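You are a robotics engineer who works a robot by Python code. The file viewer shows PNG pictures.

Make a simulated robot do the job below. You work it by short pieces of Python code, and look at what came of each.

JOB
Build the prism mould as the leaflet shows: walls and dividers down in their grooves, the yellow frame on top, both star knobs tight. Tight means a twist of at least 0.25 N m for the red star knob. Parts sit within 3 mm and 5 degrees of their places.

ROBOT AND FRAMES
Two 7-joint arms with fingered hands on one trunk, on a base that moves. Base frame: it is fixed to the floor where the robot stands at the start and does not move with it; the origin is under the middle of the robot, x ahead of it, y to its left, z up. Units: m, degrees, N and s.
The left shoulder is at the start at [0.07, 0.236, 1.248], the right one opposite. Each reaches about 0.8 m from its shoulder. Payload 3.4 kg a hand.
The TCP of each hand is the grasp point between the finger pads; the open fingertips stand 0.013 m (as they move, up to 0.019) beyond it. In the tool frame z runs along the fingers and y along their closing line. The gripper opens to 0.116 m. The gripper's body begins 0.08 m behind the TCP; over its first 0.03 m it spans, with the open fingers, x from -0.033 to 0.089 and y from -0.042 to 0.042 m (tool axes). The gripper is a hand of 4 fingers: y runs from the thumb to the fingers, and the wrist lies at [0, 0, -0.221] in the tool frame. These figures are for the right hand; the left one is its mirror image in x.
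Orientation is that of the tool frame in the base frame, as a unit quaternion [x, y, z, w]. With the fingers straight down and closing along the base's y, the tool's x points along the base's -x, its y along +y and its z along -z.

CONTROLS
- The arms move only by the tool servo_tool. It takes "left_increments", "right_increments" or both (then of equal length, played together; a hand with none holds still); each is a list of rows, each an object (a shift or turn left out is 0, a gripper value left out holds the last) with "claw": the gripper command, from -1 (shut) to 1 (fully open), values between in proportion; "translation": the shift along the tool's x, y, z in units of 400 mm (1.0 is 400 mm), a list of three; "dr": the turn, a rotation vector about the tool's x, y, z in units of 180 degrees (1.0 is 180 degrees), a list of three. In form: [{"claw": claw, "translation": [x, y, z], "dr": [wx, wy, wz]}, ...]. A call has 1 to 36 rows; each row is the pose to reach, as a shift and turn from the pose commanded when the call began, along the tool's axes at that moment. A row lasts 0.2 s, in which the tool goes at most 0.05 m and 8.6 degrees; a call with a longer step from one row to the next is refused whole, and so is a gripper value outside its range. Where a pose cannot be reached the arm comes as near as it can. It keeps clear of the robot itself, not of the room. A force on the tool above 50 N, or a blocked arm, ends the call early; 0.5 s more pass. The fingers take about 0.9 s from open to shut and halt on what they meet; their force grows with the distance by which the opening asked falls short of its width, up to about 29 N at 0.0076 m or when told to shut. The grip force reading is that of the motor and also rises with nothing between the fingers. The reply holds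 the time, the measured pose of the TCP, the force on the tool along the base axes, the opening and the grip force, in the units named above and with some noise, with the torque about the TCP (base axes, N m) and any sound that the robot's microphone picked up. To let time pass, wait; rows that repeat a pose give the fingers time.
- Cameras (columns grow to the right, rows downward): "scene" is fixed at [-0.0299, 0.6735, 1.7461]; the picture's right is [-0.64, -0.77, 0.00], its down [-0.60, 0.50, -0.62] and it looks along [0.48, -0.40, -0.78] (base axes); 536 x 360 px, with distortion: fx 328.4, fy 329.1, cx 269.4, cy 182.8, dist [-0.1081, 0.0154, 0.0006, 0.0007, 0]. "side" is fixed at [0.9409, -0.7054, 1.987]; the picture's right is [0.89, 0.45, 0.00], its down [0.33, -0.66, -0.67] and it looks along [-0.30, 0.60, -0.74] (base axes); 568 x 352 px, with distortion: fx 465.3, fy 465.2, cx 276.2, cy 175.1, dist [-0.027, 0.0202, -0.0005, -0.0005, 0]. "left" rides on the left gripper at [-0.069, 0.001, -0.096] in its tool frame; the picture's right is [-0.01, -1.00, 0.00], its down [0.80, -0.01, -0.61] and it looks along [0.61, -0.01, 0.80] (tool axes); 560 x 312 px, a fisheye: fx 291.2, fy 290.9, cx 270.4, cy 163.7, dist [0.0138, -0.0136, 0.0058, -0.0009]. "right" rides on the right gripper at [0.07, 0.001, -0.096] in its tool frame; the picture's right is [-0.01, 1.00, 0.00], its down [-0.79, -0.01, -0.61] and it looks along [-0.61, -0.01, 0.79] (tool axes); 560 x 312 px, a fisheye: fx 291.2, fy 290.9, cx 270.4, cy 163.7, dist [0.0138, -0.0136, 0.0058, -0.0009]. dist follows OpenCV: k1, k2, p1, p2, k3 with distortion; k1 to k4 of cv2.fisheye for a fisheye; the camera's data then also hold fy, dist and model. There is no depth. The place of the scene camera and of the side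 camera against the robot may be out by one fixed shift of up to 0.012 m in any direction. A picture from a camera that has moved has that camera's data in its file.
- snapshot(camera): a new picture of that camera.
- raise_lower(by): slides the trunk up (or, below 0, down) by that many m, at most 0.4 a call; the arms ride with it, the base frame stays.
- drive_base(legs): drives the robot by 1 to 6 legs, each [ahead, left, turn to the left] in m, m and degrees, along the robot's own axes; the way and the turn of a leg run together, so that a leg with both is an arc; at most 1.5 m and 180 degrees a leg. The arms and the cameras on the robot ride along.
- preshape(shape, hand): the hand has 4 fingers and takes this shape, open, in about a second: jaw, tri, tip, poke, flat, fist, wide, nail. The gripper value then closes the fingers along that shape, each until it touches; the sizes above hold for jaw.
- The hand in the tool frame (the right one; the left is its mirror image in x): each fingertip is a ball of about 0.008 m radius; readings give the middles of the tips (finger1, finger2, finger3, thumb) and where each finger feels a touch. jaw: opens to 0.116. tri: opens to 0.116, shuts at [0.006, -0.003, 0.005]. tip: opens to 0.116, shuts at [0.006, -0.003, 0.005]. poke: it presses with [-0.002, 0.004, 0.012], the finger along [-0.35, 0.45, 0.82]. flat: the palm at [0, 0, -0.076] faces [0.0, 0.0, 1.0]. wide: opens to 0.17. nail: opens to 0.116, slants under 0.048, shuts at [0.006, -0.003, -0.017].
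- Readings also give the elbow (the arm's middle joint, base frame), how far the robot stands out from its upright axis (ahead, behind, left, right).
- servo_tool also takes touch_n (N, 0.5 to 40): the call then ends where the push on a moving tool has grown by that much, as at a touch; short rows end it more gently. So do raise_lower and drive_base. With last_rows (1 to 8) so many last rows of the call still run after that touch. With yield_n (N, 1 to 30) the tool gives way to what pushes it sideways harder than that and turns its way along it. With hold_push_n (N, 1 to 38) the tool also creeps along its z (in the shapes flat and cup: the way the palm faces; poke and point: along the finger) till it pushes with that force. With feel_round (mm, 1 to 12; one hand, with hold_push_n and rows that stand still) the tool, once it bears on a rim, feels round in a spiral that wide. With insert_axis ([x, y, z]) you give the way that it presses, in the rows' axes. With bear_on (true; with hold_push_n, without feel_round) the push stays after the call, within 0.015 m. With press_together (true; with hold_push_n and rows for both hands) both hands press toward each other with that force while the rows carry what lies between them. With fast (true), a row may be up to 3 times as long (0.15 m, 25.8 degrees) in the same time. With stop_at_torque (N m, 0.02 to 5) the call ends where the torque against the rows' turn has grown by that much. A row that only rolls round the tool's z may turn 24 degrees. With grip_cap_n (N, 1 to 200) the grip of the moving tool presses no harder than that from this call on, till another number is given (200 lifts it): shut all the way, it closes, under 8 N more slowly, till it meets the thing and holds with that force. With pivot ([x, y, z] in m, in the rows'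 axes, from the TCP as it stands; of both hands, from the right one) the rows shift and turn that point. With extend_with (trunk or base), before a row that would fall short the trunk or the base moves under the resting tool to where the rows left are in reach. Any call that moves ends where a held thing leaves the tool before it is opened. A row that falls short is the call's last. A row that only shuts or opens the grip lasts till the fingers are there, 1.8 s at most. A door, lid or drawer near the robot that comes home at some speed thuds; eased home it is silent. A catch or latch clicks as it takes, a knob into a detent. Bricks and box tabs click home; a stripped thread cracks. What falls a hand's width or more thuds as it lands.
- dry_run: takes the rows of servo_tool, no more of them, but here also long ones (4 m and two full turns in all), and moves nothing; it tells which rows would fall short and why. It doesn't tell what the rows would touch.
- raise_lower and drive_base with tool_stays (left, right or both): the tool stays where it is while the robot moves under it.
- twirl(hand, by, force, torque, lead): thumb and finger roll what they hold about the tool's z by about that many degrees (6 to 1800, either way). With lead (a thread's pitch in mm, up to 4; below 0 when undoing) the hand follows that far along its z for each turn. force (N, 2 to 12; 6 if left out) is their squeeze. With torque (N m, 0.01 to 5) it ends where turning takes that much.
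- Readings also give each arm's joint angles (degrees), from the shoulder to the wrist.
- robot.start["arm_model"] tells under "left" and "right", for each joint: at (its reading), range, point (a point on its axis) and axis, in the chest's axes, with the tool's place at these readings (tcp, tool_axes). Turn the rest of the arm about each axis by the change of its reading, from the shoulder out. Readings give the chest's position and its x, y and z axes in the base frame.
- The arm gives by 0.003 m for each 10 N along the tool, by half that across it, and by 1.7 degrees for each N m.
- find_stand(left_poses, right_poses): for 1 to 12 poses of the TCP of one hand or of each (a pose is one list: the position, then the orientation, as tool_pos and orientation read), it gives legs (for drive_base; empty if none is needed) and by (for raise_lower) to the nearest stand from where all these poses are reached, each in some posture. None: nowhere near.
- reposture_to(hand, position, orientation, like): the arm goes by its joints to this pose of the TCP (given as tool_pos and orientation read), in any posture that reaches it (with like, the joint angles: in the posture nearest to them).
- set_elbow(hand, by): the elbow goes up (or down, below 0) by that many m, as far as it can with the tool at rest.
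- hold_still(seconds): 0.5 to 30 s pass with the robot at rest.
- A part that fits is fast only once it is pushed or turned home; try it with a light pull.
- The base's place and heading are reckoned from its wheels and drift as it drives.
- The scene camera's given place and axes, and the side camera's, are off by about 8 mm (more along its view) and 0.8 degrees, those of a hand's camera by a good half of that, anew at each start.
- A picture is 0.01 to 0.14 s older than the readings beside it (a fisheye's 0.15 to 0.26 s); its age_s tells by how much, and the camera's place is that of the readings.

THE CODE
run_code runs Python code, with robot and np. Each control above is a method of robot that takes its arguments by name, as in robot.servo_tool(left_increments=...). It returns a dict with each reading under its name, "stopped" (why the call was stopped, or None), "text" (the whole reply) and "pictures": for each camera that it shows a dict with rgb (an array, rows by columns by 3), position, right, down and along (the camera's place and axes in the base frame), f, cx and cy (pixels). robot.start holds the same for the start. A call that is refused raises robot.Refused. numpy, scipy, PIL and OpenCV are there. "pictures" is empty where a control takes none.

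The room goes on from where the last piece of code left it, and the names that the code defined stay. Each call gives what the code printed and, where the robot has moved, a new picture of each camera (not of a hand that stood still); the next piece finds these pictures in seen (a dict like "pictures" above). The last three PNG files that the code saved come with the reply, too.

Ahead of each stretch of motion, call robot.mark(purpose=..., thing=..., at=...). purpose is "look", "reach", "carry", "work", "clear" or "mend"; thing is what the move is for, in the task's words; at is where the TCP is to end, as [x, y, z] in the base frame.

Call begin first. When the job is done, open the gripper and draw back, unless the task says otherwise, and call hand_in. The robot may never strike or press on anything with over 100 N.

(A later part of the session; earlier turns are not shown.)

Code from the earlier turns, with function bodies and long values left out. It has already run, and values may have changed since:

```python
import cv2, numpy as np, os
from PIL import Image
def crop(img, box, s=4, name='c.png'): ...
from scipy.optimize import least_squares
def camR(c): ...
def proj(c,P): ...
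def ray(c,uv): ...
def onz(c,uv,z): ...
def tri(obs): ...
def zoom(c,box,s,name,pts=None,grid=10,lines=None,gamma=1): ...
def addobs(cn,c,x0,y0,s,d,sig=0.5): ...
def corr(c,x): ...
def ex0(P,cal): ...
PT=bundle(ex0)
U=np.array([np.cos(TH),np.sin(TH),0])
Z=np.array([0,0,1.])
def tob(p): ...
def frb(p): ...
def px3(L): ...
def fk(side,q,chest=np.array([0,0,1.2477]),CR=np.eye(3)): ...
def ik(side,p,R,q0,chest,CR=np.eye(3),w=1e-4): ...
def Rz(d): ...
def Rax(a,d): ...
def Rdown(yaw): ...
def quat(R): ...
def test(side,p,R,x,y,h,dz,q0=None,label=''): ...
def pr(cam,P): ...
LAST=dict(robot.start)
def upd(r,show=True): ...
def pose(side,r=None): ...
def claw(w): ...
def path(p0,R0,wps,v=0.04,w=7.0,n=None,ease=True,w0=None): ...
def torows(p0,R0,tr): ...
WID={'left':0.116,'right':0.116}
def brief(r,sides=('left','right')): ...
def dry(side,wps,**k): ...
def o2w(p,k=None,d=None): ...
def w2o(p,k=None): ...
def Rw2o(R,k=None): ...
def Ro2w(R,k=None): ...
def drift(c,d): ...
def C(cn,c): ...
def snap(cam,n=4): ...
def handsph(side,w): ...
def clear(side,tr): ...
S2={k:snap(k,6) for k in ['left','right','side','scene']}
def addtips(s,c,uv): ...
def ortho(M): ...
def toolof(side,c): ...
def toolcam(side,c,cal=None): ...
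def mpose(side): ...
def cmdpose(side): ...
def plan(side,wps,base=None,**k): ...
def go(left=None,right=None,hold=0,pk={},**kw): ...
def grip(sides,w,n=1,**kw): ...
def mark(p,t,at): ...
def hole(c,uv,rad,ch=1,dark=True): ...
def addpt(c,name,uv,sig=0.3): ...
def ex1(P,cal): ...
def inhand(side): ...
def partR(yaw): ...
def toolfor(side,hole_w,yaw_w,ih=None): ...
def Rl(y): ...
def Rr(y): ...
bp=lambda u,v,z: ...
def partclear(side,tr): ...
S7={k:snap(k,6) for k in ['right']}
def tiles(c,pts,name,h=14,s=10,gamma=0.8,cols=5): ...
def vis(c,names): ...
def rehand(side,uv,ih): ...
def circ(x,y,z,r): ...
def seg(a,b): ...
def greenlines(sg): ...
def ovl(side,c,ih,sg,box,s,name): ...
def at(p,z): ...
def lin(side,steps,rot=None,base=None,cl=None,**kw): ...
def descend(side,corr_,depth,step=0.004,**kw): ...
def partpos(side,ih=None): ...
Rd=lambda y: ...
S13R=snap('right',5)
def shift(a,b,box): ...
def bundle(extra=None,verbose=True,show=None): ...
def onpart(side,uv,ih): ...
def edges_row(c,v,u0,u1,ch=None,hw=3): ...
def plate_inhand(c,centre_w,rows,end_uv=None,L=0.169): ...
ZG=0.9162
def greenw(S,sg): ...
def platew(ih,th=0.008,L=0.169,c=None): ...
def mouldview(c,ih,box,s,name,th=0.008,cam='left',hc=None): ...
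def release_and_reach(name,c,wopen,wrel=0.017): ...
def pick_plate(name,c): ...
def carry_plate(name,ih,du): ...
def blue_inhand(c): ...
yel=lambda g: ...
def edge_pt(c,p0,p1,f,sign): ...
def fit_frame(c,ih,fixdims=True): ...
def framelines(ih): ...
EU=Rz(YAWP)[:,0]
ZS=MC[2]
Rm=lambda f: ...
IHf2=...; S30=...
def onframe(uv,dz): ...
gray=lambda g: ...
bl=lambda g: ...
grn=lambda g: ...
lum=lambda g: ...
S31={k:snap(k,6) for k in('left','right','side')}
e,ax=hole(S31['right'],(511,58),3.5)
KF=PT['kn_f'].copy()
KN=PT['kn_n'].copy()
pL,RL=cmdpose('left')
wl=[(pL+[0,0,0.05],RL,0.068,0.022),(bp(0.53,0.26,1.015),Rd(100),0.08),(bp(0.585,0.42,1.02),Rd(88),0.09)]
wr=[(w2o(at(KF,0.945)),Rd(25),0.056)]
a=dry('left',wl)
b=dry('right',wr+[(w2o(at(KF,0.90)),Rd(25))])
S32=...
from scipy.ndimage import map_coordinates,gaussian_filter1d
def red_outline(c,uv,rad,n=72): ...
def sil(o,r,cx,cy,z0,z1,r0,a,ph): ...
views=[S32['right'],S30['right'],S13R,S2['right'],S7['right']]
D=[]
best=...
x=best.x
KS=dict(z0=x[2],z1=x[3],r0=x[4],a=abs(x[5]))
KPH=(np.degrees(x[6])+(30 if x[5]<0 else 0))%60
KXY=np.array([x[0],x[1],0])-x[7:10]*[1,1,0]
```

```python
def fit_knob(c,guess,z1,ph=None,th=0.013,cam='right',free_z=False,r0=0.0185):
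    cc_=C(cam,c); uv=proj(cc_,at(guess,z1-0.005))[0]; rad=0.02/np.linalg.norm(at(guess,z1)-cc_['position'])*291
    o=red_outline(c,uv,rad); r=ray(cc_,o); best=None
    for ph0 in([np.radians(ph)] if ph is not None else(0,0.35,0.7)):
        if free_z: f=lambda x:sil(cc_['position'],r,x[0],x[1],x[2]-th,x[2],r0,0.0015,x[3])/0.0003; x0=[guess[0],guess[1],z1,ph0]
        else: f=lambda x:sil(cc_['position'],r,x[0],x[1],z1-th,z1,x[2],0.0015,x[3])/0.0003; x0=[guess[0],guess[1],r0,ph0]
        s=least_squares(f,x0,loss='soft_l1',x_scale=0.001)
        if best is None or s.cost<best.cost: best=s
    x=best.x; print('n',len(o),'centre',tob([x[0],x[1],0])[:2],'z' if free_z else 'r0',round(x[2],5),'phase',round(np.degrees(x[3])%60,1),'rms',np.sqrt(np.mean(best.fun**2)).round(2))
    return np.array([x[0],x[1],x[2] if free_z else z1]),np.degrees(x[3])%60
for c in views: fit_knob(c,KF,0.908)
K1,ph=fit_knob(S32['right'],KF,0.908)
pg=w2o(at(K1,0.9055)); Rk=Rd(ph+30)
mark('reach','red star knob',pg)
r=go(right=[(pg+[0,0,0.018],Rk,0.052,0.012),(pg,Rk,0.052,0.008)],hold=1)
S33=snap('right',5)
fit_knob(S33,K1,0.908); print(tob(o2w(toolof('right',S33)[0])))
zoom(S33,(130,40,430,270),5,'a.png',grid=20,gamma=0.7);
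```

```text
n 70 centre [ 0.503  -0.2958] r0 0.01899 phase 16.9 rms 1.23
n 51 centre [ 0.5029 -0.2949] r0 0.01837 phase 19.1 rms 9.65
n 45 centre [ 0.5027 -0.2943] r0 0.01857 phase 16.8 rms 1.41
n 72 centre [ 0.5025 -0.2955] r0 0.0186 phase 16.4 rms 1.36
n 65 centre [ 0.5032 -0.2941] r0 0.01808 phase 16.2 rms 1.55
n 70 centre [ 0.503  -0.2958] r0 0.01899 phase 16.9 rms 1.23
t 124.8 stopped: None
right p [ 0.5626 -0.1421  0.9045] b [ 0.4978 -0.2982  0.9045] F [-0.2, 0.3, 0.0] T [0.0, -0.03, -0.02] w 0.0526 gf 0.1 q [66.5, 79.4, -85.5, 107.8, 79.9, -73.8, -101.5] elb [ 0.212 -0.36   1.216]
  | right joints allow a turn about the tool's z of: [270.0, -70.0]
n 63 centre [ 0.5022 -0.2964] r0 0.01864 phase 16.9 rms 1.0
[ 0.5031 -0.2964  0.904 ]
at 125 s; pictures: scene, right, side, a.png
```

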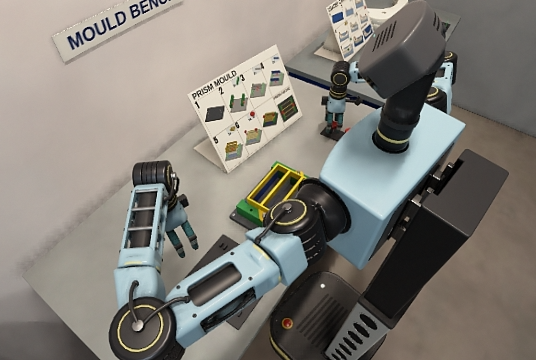

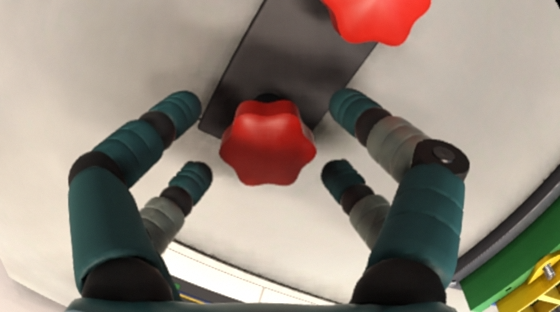

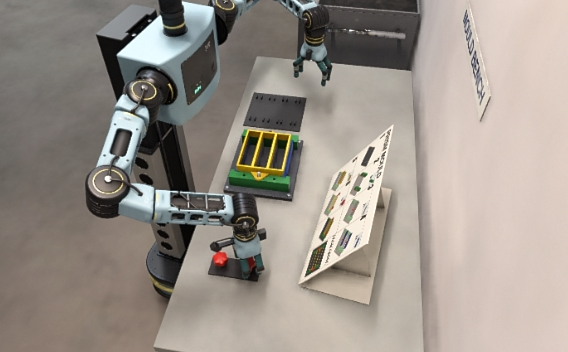

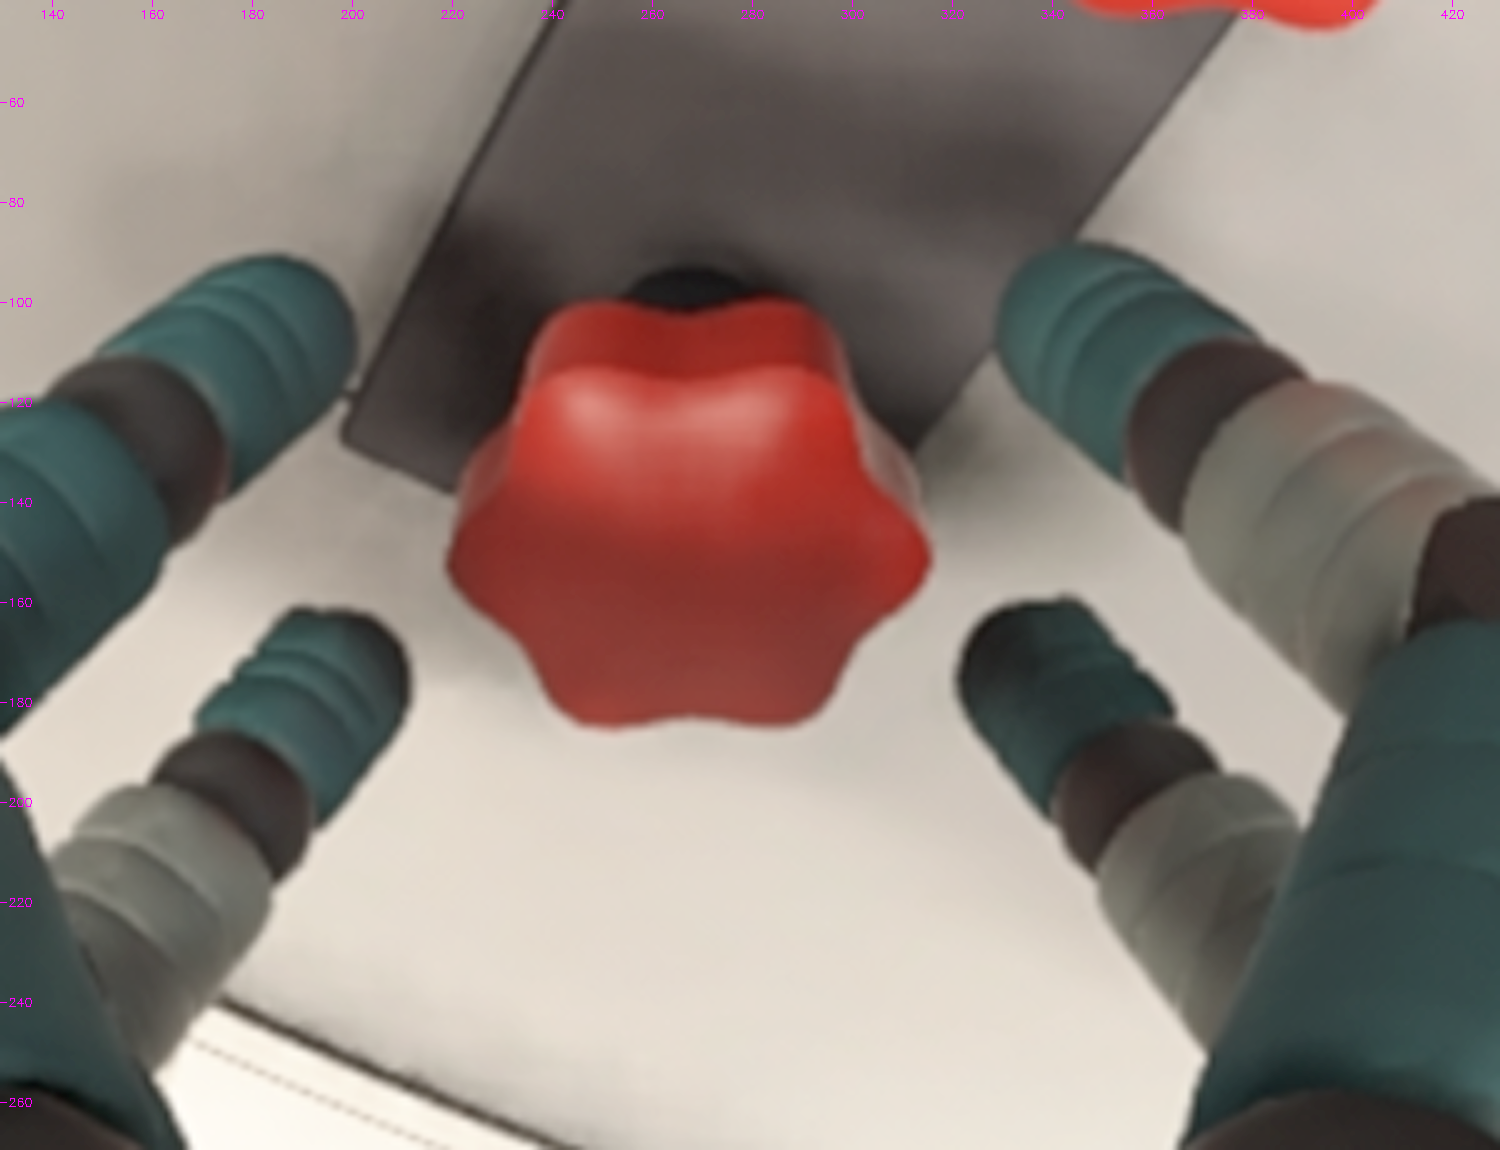

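```python
r=grip(['right'],0.0,grip_cap_n=16)
S34=snap('right',5)
k,ph=fit_knob(S34,K1,0.908,free_z=True,r0=0.0186); p,R=toolof('right',S34); print('in tool',R.T@(w2o(k)-p)*1000)
zoom(S34,(170,60,370,220),7,'a.png',grid=20,gamma=0.7);
```

```text
t 126.9 stopped: None
right p [ 0.5623 -0.1421  0.9047] b [ 0.4975 -0.2981  0.9047] F [-1.0, 0.6, 0.4] T [-0.03, 0.02, 0.02] w 0.0202 gf 15.8 q [66.5, 79.5, -85.5, 107.9, 79.9, -73.8, -101.4] elb [ 0.213 -0.361  1.216]
  | right_touch: [[0.0141, 0.013, 0.0034], [-0.0144, 0.0132, 0.0041], [-0.0146, -0.0119, 0.0041], [0.0149, -0.0114, 0.003]]
  | right joints allow a turn about the tool's z of: [270.0, -70.0]
right tips [[0.0192, 0.0163, 0.0043], [-0.0193, 0.0165, 0.0039], [-0.0189, -0.0154, 0.0043], [0.0193, -0.0152, 0.003]]
n 41 centre [ 0.5022 -0.296 ] z 0.90972 phase 15.5 rms 2.68
in tool [ 0.3164  0.6184 -5.6284]
at 127 s; pictures: scene, right, side, a.png
```

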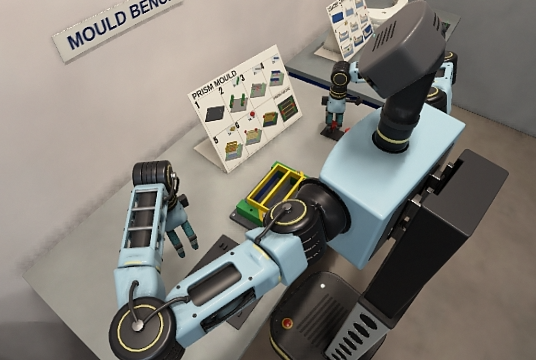

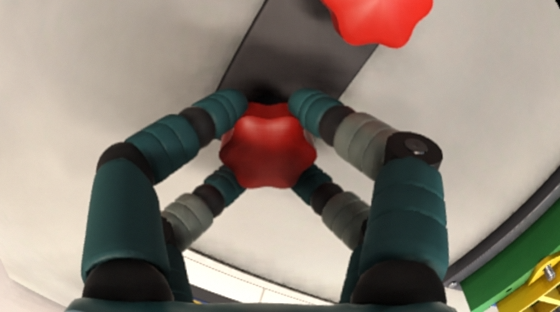

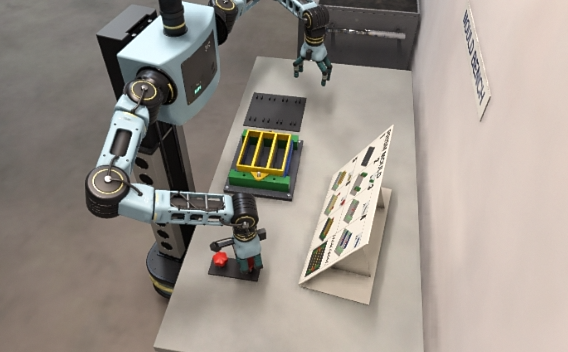

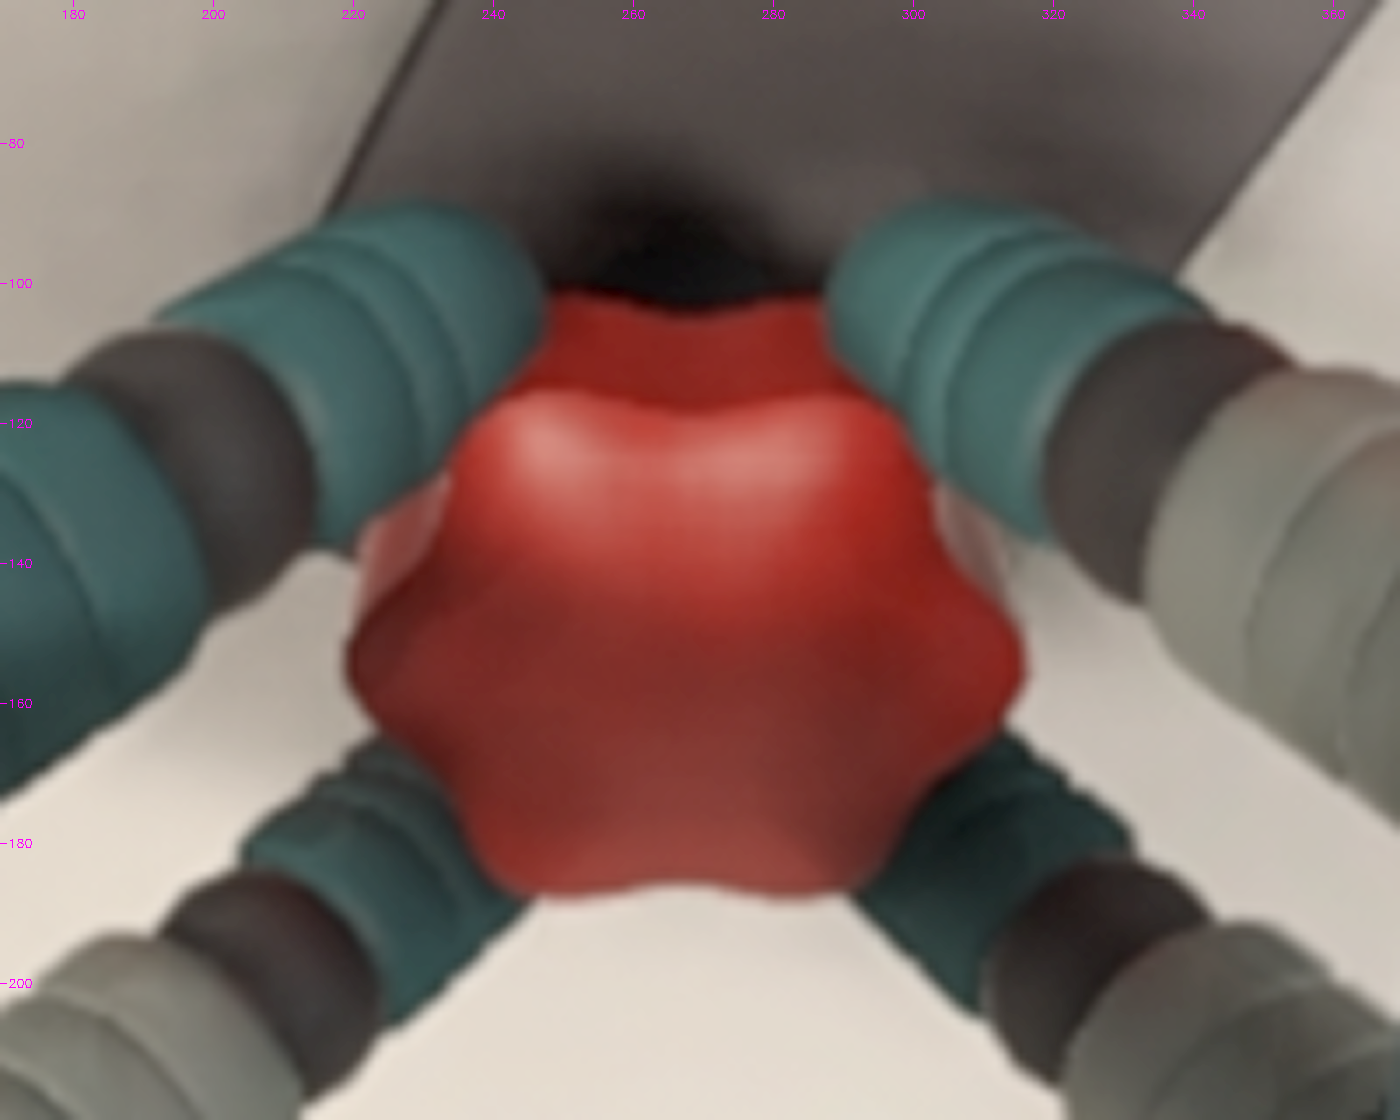

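```python
KT=np.array([0.0,0.0006,0.0395])  # hub's foot in the tool frame
def carry_knob(S,yaw,name):
    pR,RR=cmdpose('right'); y0=np.degrees(np.arctan2(*(-Ro2w(RR)[[1,0],0]))); Rt=Rd(yaw)
    pt=w2o(at(S,ZS+0.009))-Rt@KT; dd=pt-pR
    wr=[(pR+[0,0,0.03],RR,None,0.014),(at(pR+0.2*dd,0.985),Rd(y0+0.2*(yaw-y0)),None,0.03),(at(pR+0.6*dd,1.003),Rd(y0+0.62*(yaw-y0))),(at(pR+0.95*dd,0.995),Rd(yaw-3)),(pt,Rt,None,0.018)]
    a=dry('right',wr+[(pt-[0,0,0.025],Rt)])
    if 'every row' in a['text']:
        mark('carry',name,pt); go(right=wr,hold=2); return snap('right',6)
S35=carry_knob(PT['studR'],152,'red star knob to the right stud')
def studview(c,S,name):
    cc_=C('right',c); p,R=toolof('right',c)
    L=[proj(cc_,circ(S[0],S[1],z,r_)) for z,r_ in((0.9212,0.0055),(ZS,0.005))]+[proj(toolcam('right',c),circ(0,KT[1],KT[2],0.008))]+[proj(cc_,circ(*(S+x*EU)[:2],ZG,0.004)) for x in(-.0482,.0482)]
    a=zoom(c,(225,40,315,130),8,None,lines=L,gamma=0.6); b=zoom(c,(225,40,315,130),8,None,gamma=0.6); Image.fromarray(np.hstack([a,b])).save(name)
    zoom(c,(100,0,440,230),4,'b.png',lines=L,gamma=0.7,grid=20)
    print('hub foot',tob(o2w(p+R@KT)),'stud',tob(S))
if S35: studview(S35,PT['studR'],'a.png')
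```

```text
21 rows: every row is in reach
right fingertips at the last pose, as now bent (base frame): [[0.463, 0.117, 0.954], [0.43, 0.135, 0.954], [0.445, 0.163, 0.954], [0.478, 0.145, 0.955]]
t 132.7 stopped: None
right p [0.4542 0.142  0.9828] b [0.4759 0.0051 0.9828] F [-1.5, -0.4, 0.4] T [-0.01, 0.05, -0.02] w 0.0199 gf 16.0 q [77.5, 40.4, -86.7, 129.9, 79.6, -92.5, -146.9] elb [ 0.381 -0.288  1.194]
  | right_touch: [[0.0149, 0.0121, 0.0035], [-0.0148, 0.0138, 0.0036], [-0.0144, -0.0118, 0.0042], [0.0156, -0.0112, 0.0032]]
  | right joints allow a turn about the tool's z of: [320.0, -20.0]
hub foot [0.4775 0.0079 0.943 ] stud [0.4764 0.0073 0.9351]
at 133 s; pictures: scene, right, side, a.png, b.png
```

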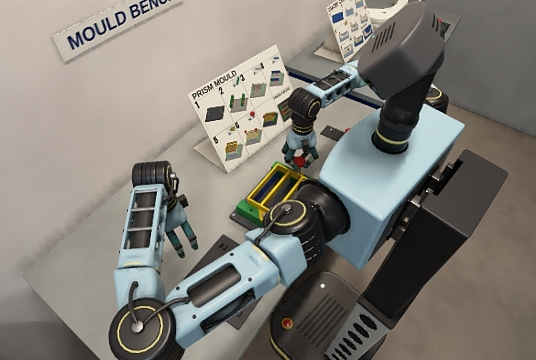

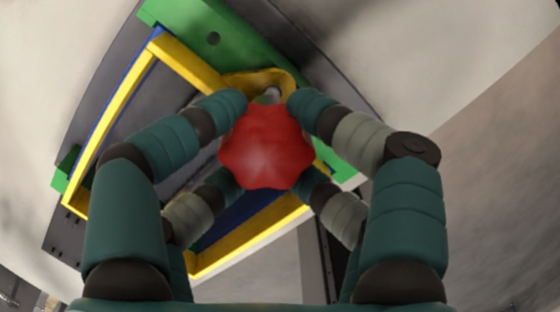

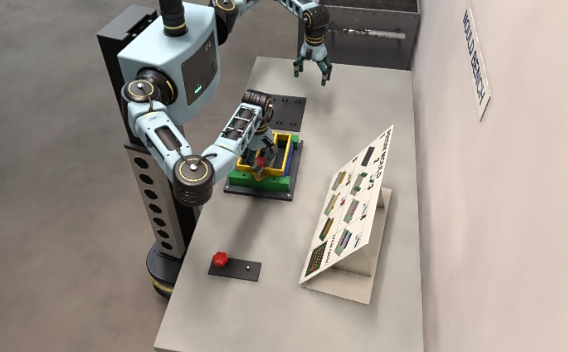

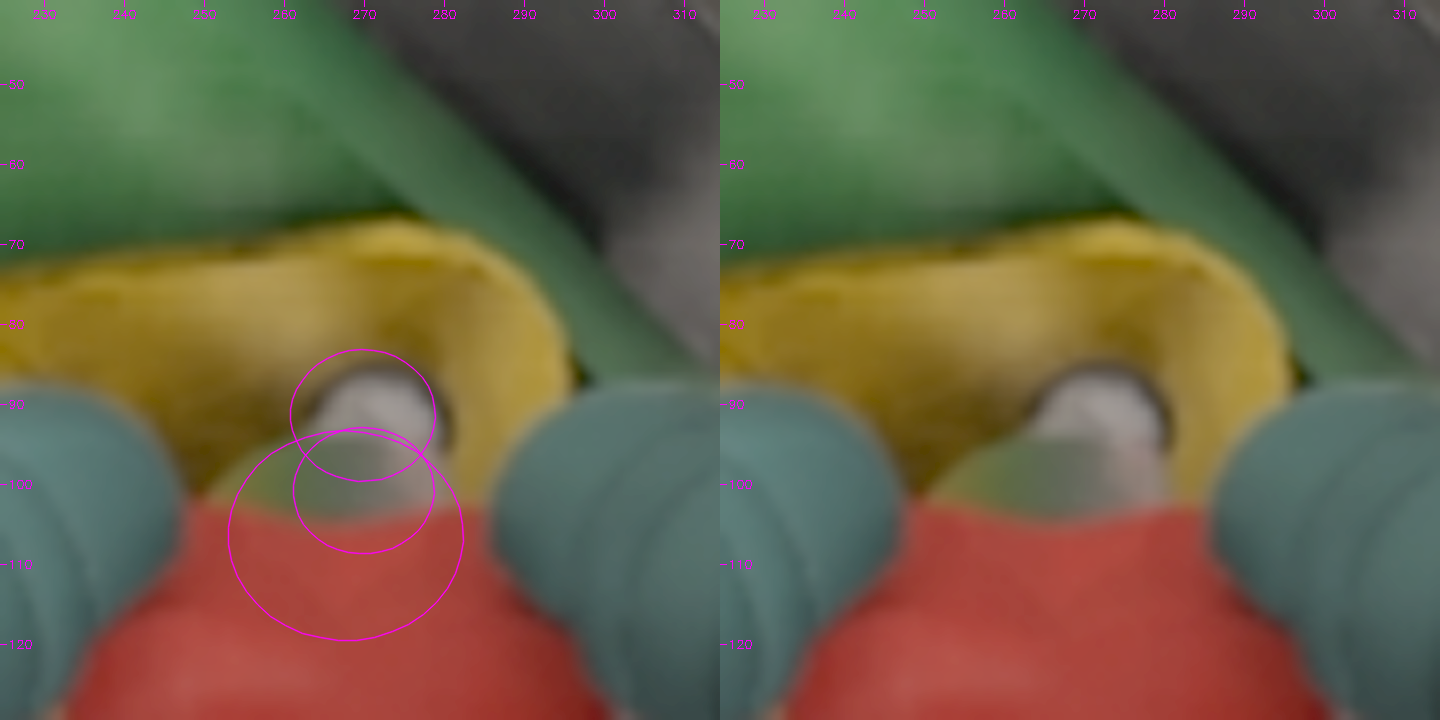

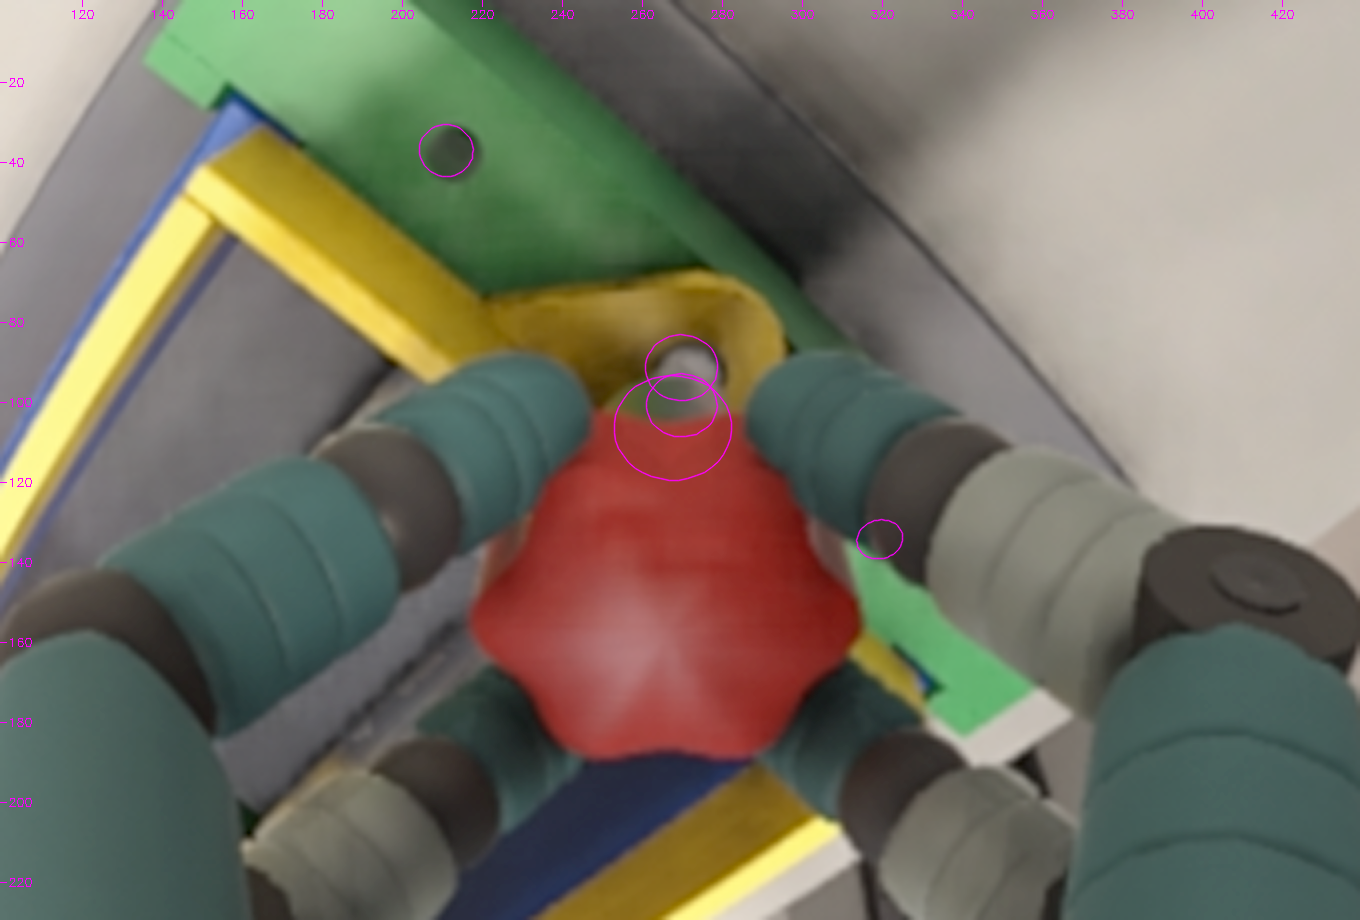

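```python
def ontool(c,uv,z):
    tc=toolcam('right',c); r=ray(tc,uv); return tc['position']+r*((z-tc['position'][2])/r[:,2])[:,None]
def circfit(P,r=None):
    f=(lambda x:np.hypot(P[:,0]-x[0],P[:,1]-x[1])-(r or x[2])); s=least_squares(f,[0,0,0.009][:2 if r else 3],x_scale=.001); return s.x*1000
gray=lambda g:g.mean(-1)
P=np.array([edge_pt(S33,(u,88),(u,99),gray,-1) for u in(258,261,264,267,270,273,276)]); print(P[:,1])
p,R=toolof('right',S33); zt=o2w(p)[2]-0.8635; print(zt,circfit(ontool(S33,P,zt)),'star',R.T@(w2o(fit_knob(S33,K1,0.908)[0])-p)*1000)
hub=np.array([(251,100.3),(254,97.3),(258,95),(262,93.9),(267,93.6),(272,94.2),(277,96.3),(281,100)])
for z in(0.036,0.0395): print(z,circfit(ontool(S35,hub,z)),circfit(ontool(S35,hub,z),0.009),circfit(ontool(S35,hub,z),0.0095))
p,R=toolof('right',S35); zt=o2w(p)[2]-0.9212
st=np.array([(263.6,92.3),(265,89),(268,86.6),(271.5,85.8),(275,86.6),(278,89),(279.4,93)])
print('stud',circfit(ontool(S35,st,zt)),circfit(ontool(S35,st,zt),0.005),'forecast',R.T@(w2o(at(PT['studR'],0.9212))-p)*1000)
print('star',R.T@(w2o(fit_knob(S35,o2w(p),o2w(p)[2]+0.0055,free_z=True,r0=0.0186)[0])-p)*1000, LAST['right_fingertips'])
print(shift(S34,S35,(215,135,320,195)))
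zoom(snap('side',6),(200,245,270,290),14,'a.png',gamma=0.7);
```

```text
[94.5799 93.7763 93.0731 92.8219 92.8219 93.2237 94.2283]
n 63 centre [ 0.5022 -0.2964] r0 0.01864 phase 16.9 rms 1.0
0.04046355707193716 [-4.9336  0.5377 12.845 ] star [ 0.7518  0.4774 -4.0354]
0.036 [-0.5424 -0.1962 10.0516] [ 0.6915 -0.2021] [ 0.1018 -0.1989]
0.0395 [-2.3357 -0.2634 10.3043] [-0.8022 -0.2713] [-1.3942 -0.2677]
stud [-1.4276  2.7704  4.8246] [-1.6484  2.7613] forecast [-0.3757  1.8    61.2532]
n 22 centre [0.4779 0.0084] z 0.98927 phase 1.0 rms 2.98
star [-0.0539  0.0908 -6.8209] [[0.0193, 0.0164, 0.0037], [-0.0183, 0.0162, 0.0041], [-0.0189, -0.0161, 0.0043], [0.0193, -0.0152, 0.003]]
[ -8.9262 -35.4609]
at 133 s; pictures: a.png
```

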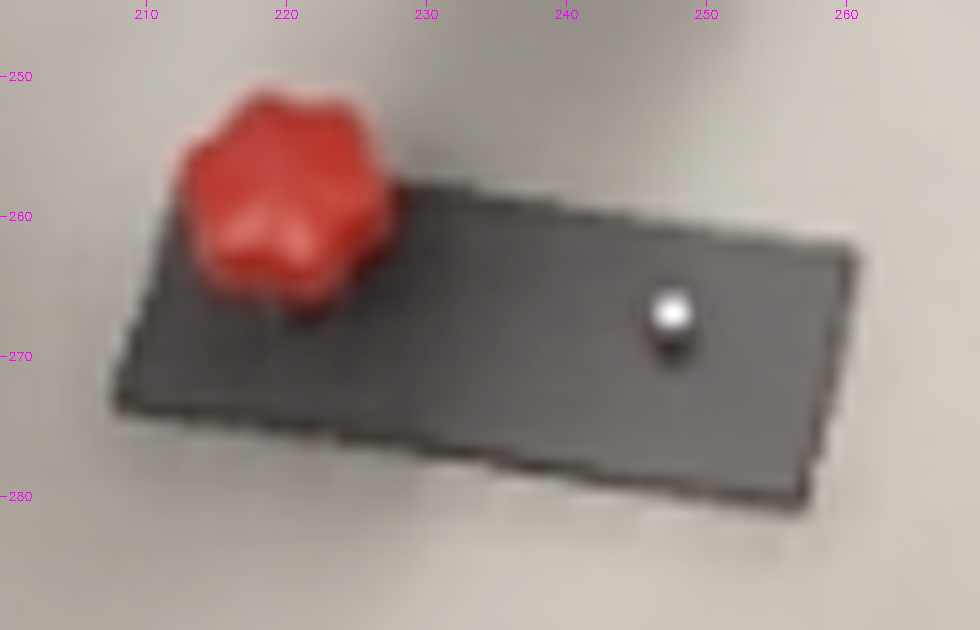

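```python
pR,RR=cmdpose('right'); cv_=RR@np.array([-0.0021,0.0027,0]); print(tob(cv_))
mark('carry','red star knob onto the right stud',pR+cv_-Z*0.015)
r=lin('right',[cv_*0.7-Z*0.0015,cv_-Z*0.003]+[cv_-Z*(0.003+0.0025*i) for i in range(1,11)],base=(pR,RR),touch_n=3.5)
S36=snap('right',6); studview(S36,PT['studR'],'a.png')
```

```text
[-0.0034 -0.0004 -0.    ]
t 135.1 stopped: stopped in row 9 (right hand): the force on the tool changed by as much as was asked; the commanded pose now lies on the row's line, as far along as the tool got
right p [0.4521 0.1391 0.9661] b [0.473  0.0029 0.9661] F [2.8, 0.0, -1.0] T [-0.05, -0.09, -0.01] w 0.0187 gf 16.0 q [76.5, 40.9, -89.4, 130.1, 76.7, -90.4, -146.9] elb [ 0.372 -0.287  1.196]
  | right_touch: [[0.0151, 0.0111, 0.0035], [-0.0151, 0.0128, 0.0034], [-0.0149, -0.0126, 0.0044], [0.0159, -0.0122, 0.0042]]
  | right joints allow a turn about the tool's z of: [330.0, -20.0]
  | stopped in row 9 (right hand): the force on the tool changed by as much as was asked; the commanded pose now lies on the row's line, as far along as the tool got
hub foot [0.4732 0.0054 0.927 ] stud [0.4764 0.0073 0.9351]
at 135 s; pictures: scene, right, side, a.png, b.png
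```

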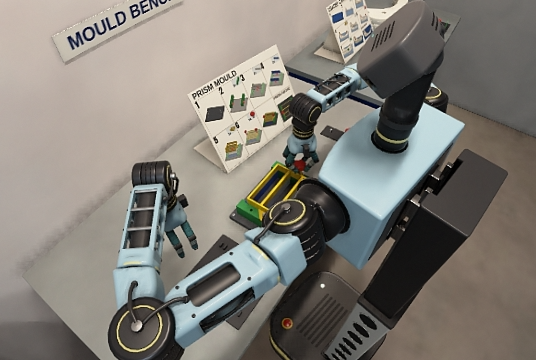

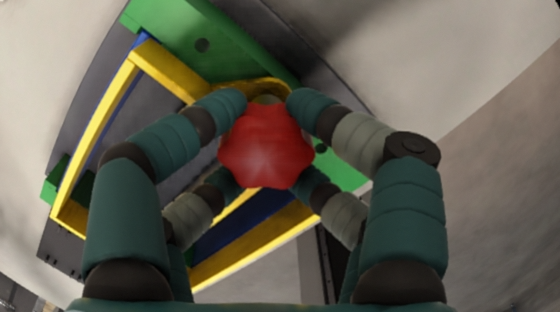

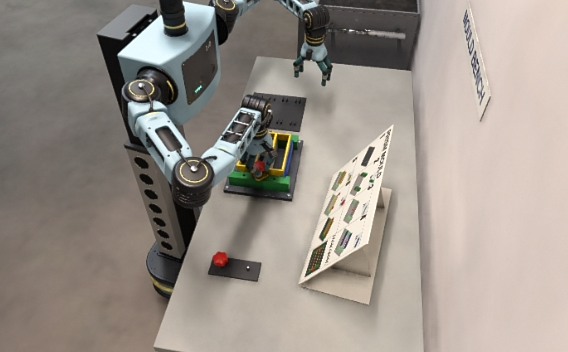

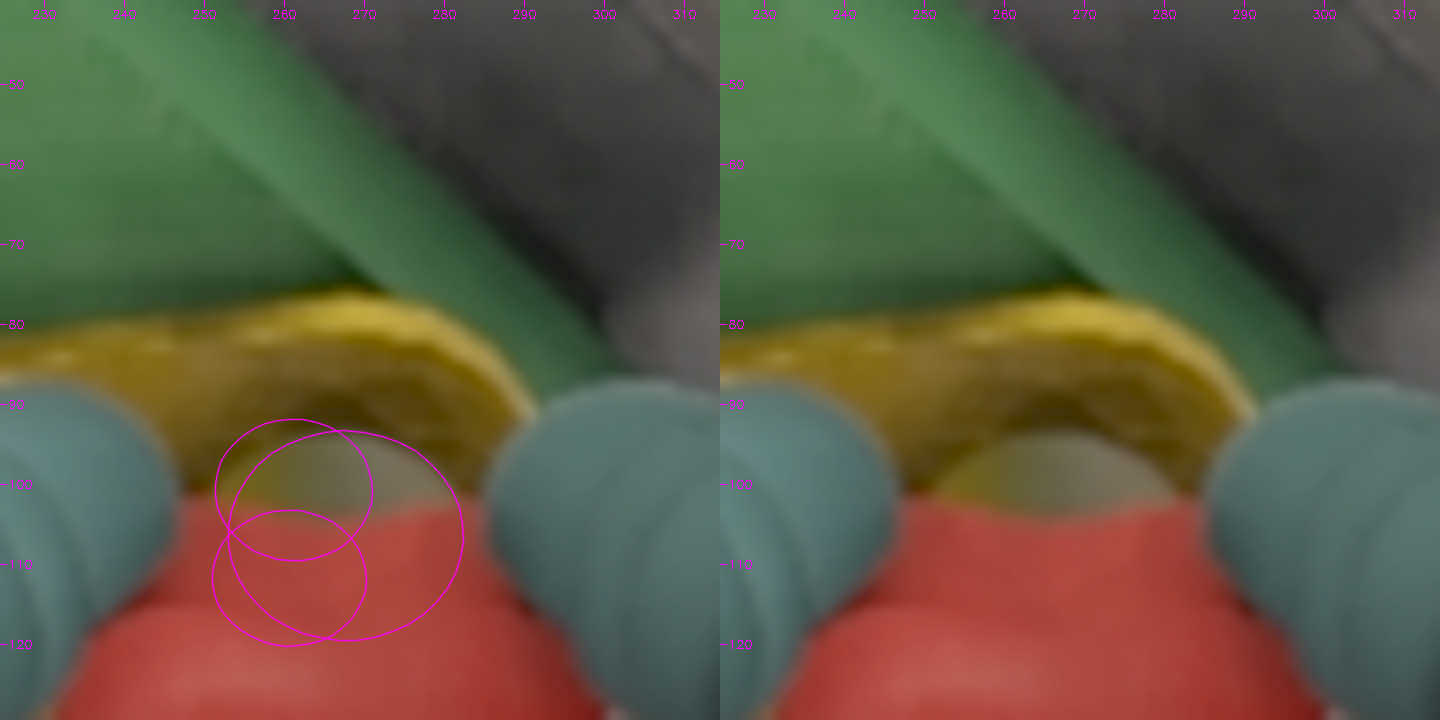

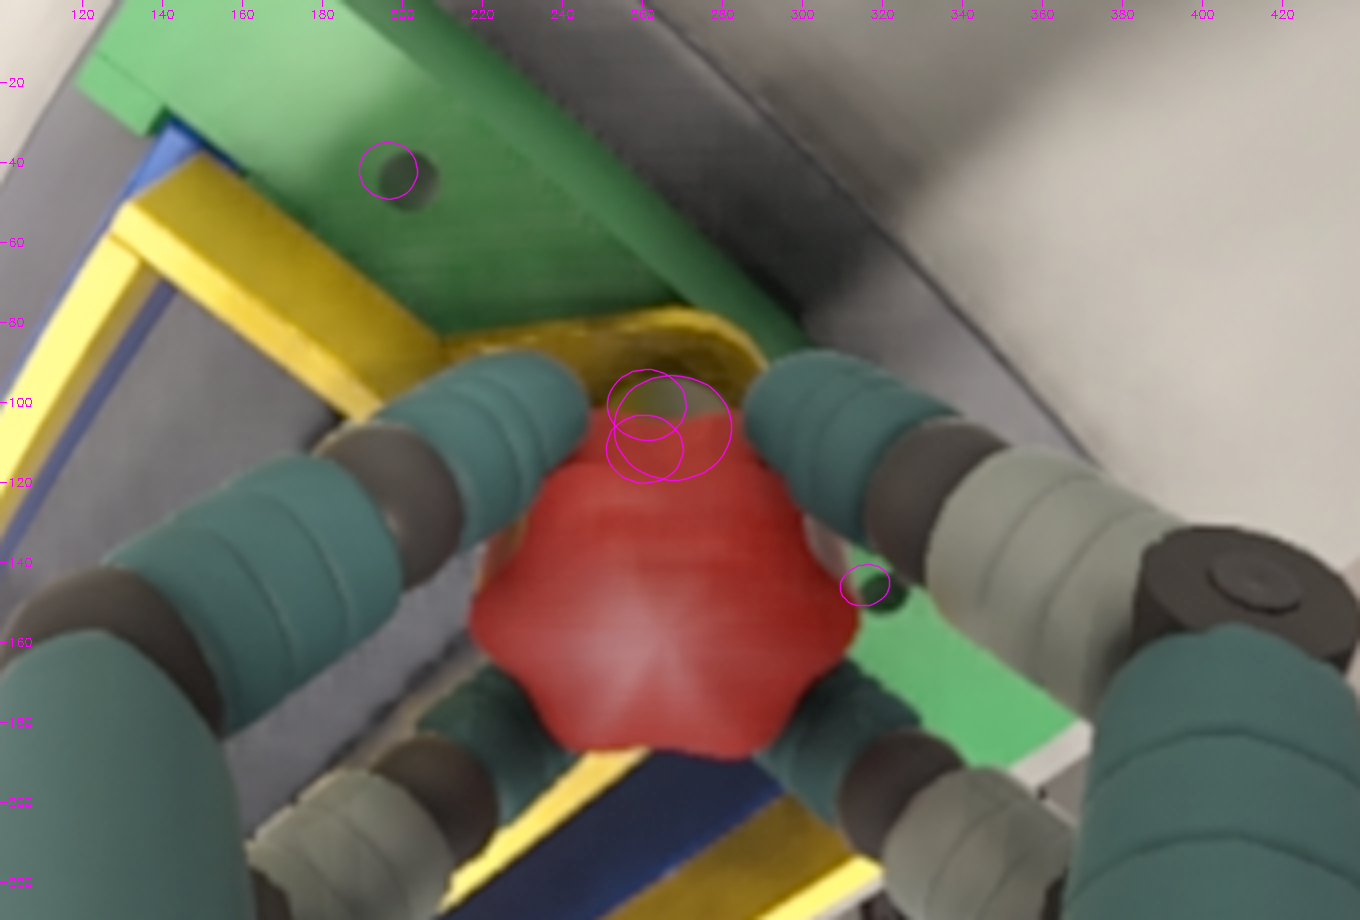

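```python
p,R=toolof('right',S36); zt=o2w(p)[2]-ZG
q=hole(S36,(201.5,44.5),7.5)[0]; print(q, ontool(S36,[q,(320,147.3)],zt)*1000, ontool(S36,[q,(320,147.3)],zt).mean(0)*1000, R.T@np.array(LAST['right_force']))
def angles(total,step):
    n=int(np.ceil(abs(total)/step))+1
    while True:
        tt=np.arange(n)+.5; sp=np.minimum(1,np.minimum(tt/1.2,(n-tt)/1.2)); a=np.cumsum(sp)/sp.sum()*total
        if np.abs(np.diff(np.r_[0,a])).max()<=step: return a
        n+=1
def turn(total,step=20,shift_=(0,0,0),cl=None,**kw):
    rows=[]; A=angles(total,step)
    for i,a in enumerate(A):
        d={'translation':[float(s)/0.4 for s in shift_],'dr':[0,0,float(a/180)]}
        if cl is not None: d['claw']=claw(cl)
        rows.append(d)
    r=robot.servo_tool(right_increments=rows,**kw); upd(r,False); brief(r,['right']); return r
pR,RR=cmdpose('right'); print(pR)
mark('work','red star knob on the right stud',pR-Z*0.002)
try:
    r=turn(310,16,shift_=RR.T@(0.0007*U),hold_push_n=4,stop_at_torque=0.25)
except robot.Refused as e: print('refused',e)
print(cmdpose('right')[0])
```

```text
[201.5488  44.8358] [[ 33.4994 -34.3701  50.2505]
 [-34.4837  33.6476  50.2505]] [-0.4922 -0.3612 50.2505] [ 2.4517 -1.3521  1.0004]
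[0.4506 0.1398 0.9668]
t 139.9 stopped: None
right p [0.4524 0.1395 0.9643] b [0.4734 0.0032 0.9643] F [2.0, -2.8, 4.4] T [-0.03, -0.01, 0.04] w 0.0199 gf 16.6 q [42.5, 33.0, -58.5, 129.7, 59.4, -113.8, 153.1] elb [ 0.339 -0.25   1.076]
  | right_touch: [[0.0149, 0.0122, 0.0041], [-0.0145, 0.012, 0.0038], [-0.0154, -0.0113, 0.0047], [0.0151, -0.0114, 0.0035]]
  | right joints allow a turn about the tool's z of: [20.0, -330.0]
[0.4515 0.1397 0.9628]
at 140 s; pictures: scene, right, side
```

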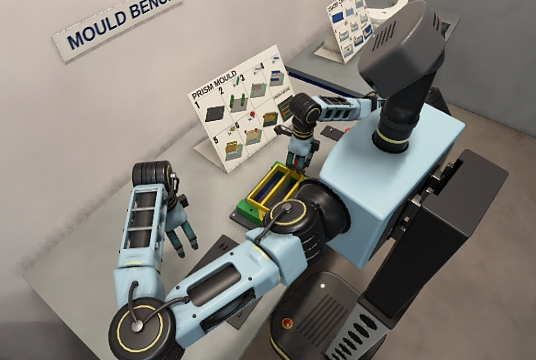

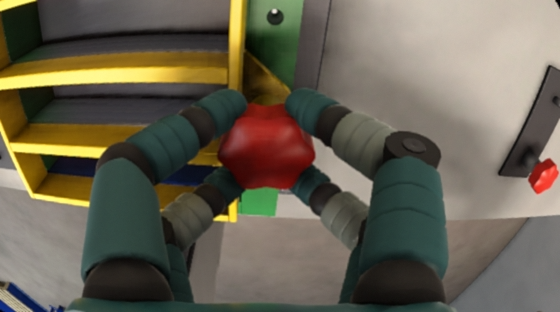

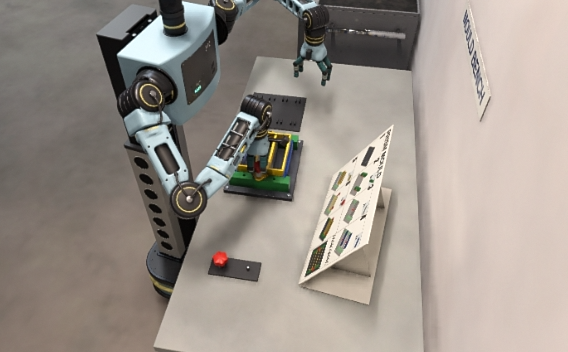

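```python
pR,RR=cmdpose('right')
mark('work','red star knob on the right stud',pR+Z*0.003)
r=lin('right',[Z*0.0018,Z*0.0036,Z*0.0036,Z*0.0036],base=(pR,RR))
S37=snap('right',5); print(tob(o2w(toolof('right',S37)[0])))
```

```text
t 141.3 stopped: None
right p [0.4524 0.1395 0.9648] b [0.4734 0.0032 0.9648] F [0.7, -2.6, -7.4] T [0.01, -0.03, 0.01] w 0.0199 gf 16.4 q [45.5, 34.4, -61.0, 129.8, 61.6, -111.7, 154.4] elb [ 0.346 -0.254  1.088]
  | right_touch: [[0.015, 0.0123, 0.0036], [-0.0151, 0.0128, 0.0035], [-0.0158, -0.0121, 0.0043], [0.0145, -0.0122, 0.0039]]
  | right joints allow a turn about the tool's z of: [20.0, -330.0]
[0.475  0.0066 0.9642]
at 141 s; pictures: scene, side
```

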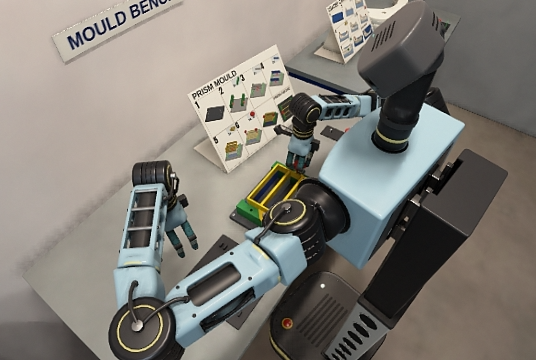

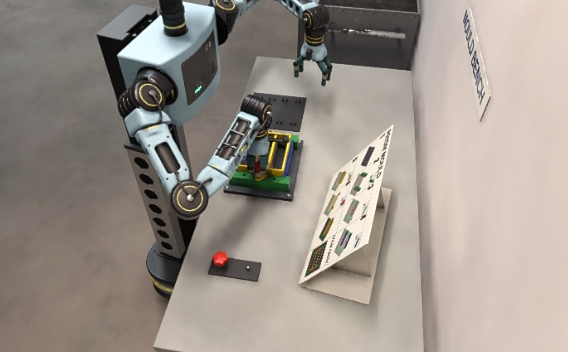

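```python
def regrip(back,shift_b=(0,0,0),cap=8,wopen=0.040):
    pR,RR=cmdpose('right'); s=RR.T@np.array(shift_b,float)
    rows=[{'claw':claw(wopen)}]+[{'claw':claw(wopen),'translation':[float(a)/0.4 for a in s],'dr':[0,0,float(a/180)]} for a in angles(-back,23.5)]
    rows.append(dict(rows[-1],claw=-1.0))
    r=robot.servo_tool(right_increments=rows,grip_cap_n=cap); upd(r,False); brief(r,['right']); WID['right']=0; return r
def knobtop(c=None):
    c=c or snap('right',4); p,R=toolof('right',c); k,ph=fit_knob(c,o2w(p),o2w(p)[2]+0.004,free_z=True,r0=0.0186); print('in tool',R.T@(w2o(k)-p)*1000); return c
mark('work','red star knob on the right stud',pR)
r=regrip(290,(0.0003,-0.0004,0))
z0=cmdpose('right')[0]
if r['stopped'] is None and 0.012<r['right_grip_width']<0.03:
    r=turn(280,20,hold_push_n=2,stop_at_torque=0.2); print(z0,cmdpose('right')[0])
```

```text
t 147.8 stopped: None
right p [0.4531 0.1402 0.9669] b [0.4743 0.0037 0.9669] F [0.0, -0.7, -0.9] T [-0.04, 0.01, 0.02] w 0.021 gf 5.7 q [78.9, 40.8, -91.4, 129.8, 78.2, -88.9, -126.8] elb [ 0.379 -0.287  1.201]
  | right_touch: [[0.0148, 0.0151, 0.0041], [-0.0147, 0.0121, 0.004], [-0.0149, -0.0133, 0.0047], [0.0142, -0.0135, 0.0033]]
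  | right joints allow a turn about the tool's z of: [310.0, -40.0]
t 151.6 stopped: None
right p [0.452  0.1386 0.9646] b [0.4728 0.0025 0.9646] F [-1.2, -1.9, 1.4] T [0.02, -0.04, 0.03] w 0.02 gf 8.6 q [51.1, 36.5, -66.1, 129.8, 64.9, -107.7, 146.8] elb [ 0.35  -0.265  1.104]
  | right_touch: [[0.0138, 0.0147, 0.0042], [-0.0146, 0.0128, 0.004], [-0.0135, -0.0126, 0.004], [0.016, -0.0134, 0.0044]]
  | right joints allow a turn about the tool's z of: [30.0, -320.0]
[0.4523 0.1391 0.9669] [0.4527 0.1396 0.9643]
at 152 s; pictures: scene, right, side
```

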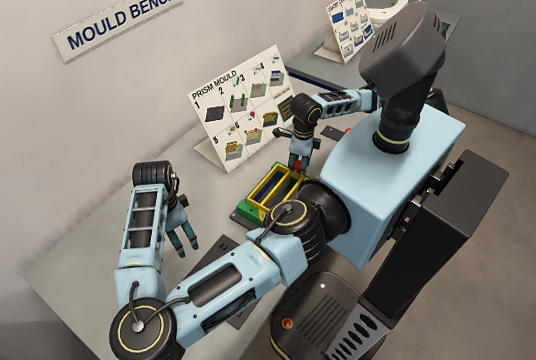

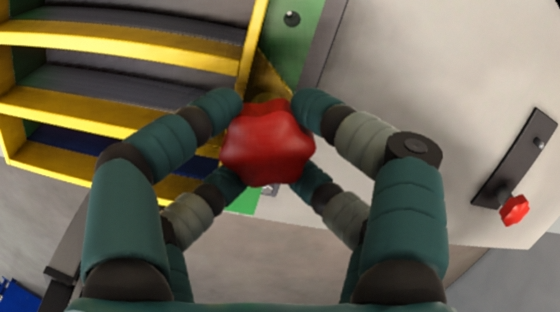

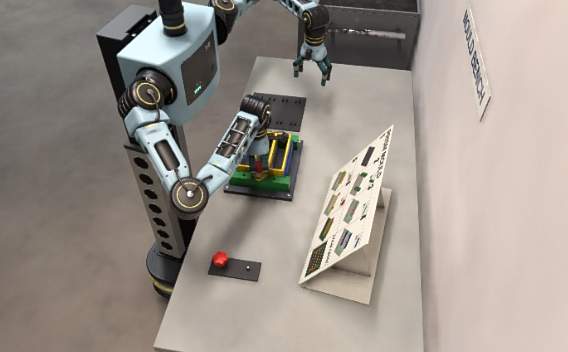

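```python
def stroke(dz=0.0005,dxy=(0,0)):
    r=regrip(280,(dxy[0],dxy[1],dz)); z0=cmdpose('right')[0]; f0=r['right_force'][2]
    if r['stopped'] is not None or not 0.012<r['right_grip_width']<0.03: return r,False
    r=turn(280,20,hold_push_n=2,stop_at_torque=0.2); z1=cmdpose('right')[0]
    print('   z',z0[2].round(4),z1[2].round(4),'advance',round((z0[2]-z1[2])*1000-0.3*(r['right_force'][2]-f0),2))
    return r,r['stopped'] is None
for i in range(2):
    r,ok=stroke(dxy=(-0.0002,-0.0003) if i==0 else (0,0))
    if not ok: break
S38=knobtop()
zoom(snap('side',6),(235,150,285,195),16,'a.png',gamma=0.7);
```

```text
t 157.3 stopped: None
right p [0.4522 0.1389 0.9642] b [0.473  0.0027 0.9642] F [-0.4, -0.2, 0.1] T [-0.01, 0.0, -0.04] w 0.0198 gf 5.4 q [78.2, 41.2, -91.1, 130.0, 77.5, -88.7, -127.1] elb [ 0.378 -0.289  1.198]
  | right_touch: [[0.0149, 0.0129, 0.0034], [-0.0141, 0.0131, 0.0038], [-0.0144, -0.0135, 0.0034], [0.0146, -0.0133, 0.0042]]
  | right joints allow a turn about the tool's z of: [310.0, -40.0]
t 161.1 stopped: None
right p [0.452  0.1379 0.9634] b [0.4726 0.0018 0.9634] F [1.7, -2.2, 1.1] T [0.01, -0.04, 0.06] w 0.02 gf 7.7 q [49.9, 36.2, -65.3, 129.9, 63.9, -108.5, 146.3] elb [ 0.352 -0.262  1.104]
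  | right_touch: [[0.0143, 0.0132, 0.0057], [-0.015, 0.0119, 0.0036], [-0.0156, -0.0132, 0.0039], [0.015, -0.0129, 0.0044]]
  | right joints allow a turn about the tool's z of: [30.0, -320.0]
   z 0.9643 0.9622 advance 1.75
t 166.5 stopped: None
right p [0.4521 0.1401 0.9628] b [0.4733 0.0039 0.9628] F [0.3, 0.6, 0.8] T [0.01, -0.02, -0.04] w 0.0209 gf 5.6 q [77.3, 40.9, -91.0, 129.6, 76.8, -88.9, -127.4] elb [ 0.379 -0.286  1.199]
  | right_touch: [[0.0152, 0.0139, 0.0044], [-0.0145, 0.0151, 0.004], [-0.0147, -0.0133, 0.0039], [0.0138, -0.0149, 0.0048]]
  | right joints allow a turn about the tool's z of: [310.0, -40.0]
t 170.3 stopped: None
right p [0.4523 0.1382 0.9607] b [0.4729 0.002  0.9607] F [-0.5, 0.2, 0.5] T [-0.01, -0.01, 0.05] w 0.0203 gf 5.4 q [47.6, 35.6, -63.9, 129.5, 62.3, -109.2, 145.1] elb [ 0.346 -0.262  1.096]
  | right_touch: [[0.0155, 0.0129, 0.0044], [-0.0133, 0.0128, 0.0039], [-0.015, -0.0115, 0.004], [0.0134, -0.0127, 0.0041]]
  | right joints allow a turn about the tool's z of: [30.0, -320.0]
   z 0.9623 0.96 advance 2.33
n 15 centre [0.4835 0.0107] z 0.97773 phase 1.1 rms 4.61
in tool [  9.8776  -2.0576 -17.016 ]
at 170 s; pictures: scene, right, side, a.png
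```

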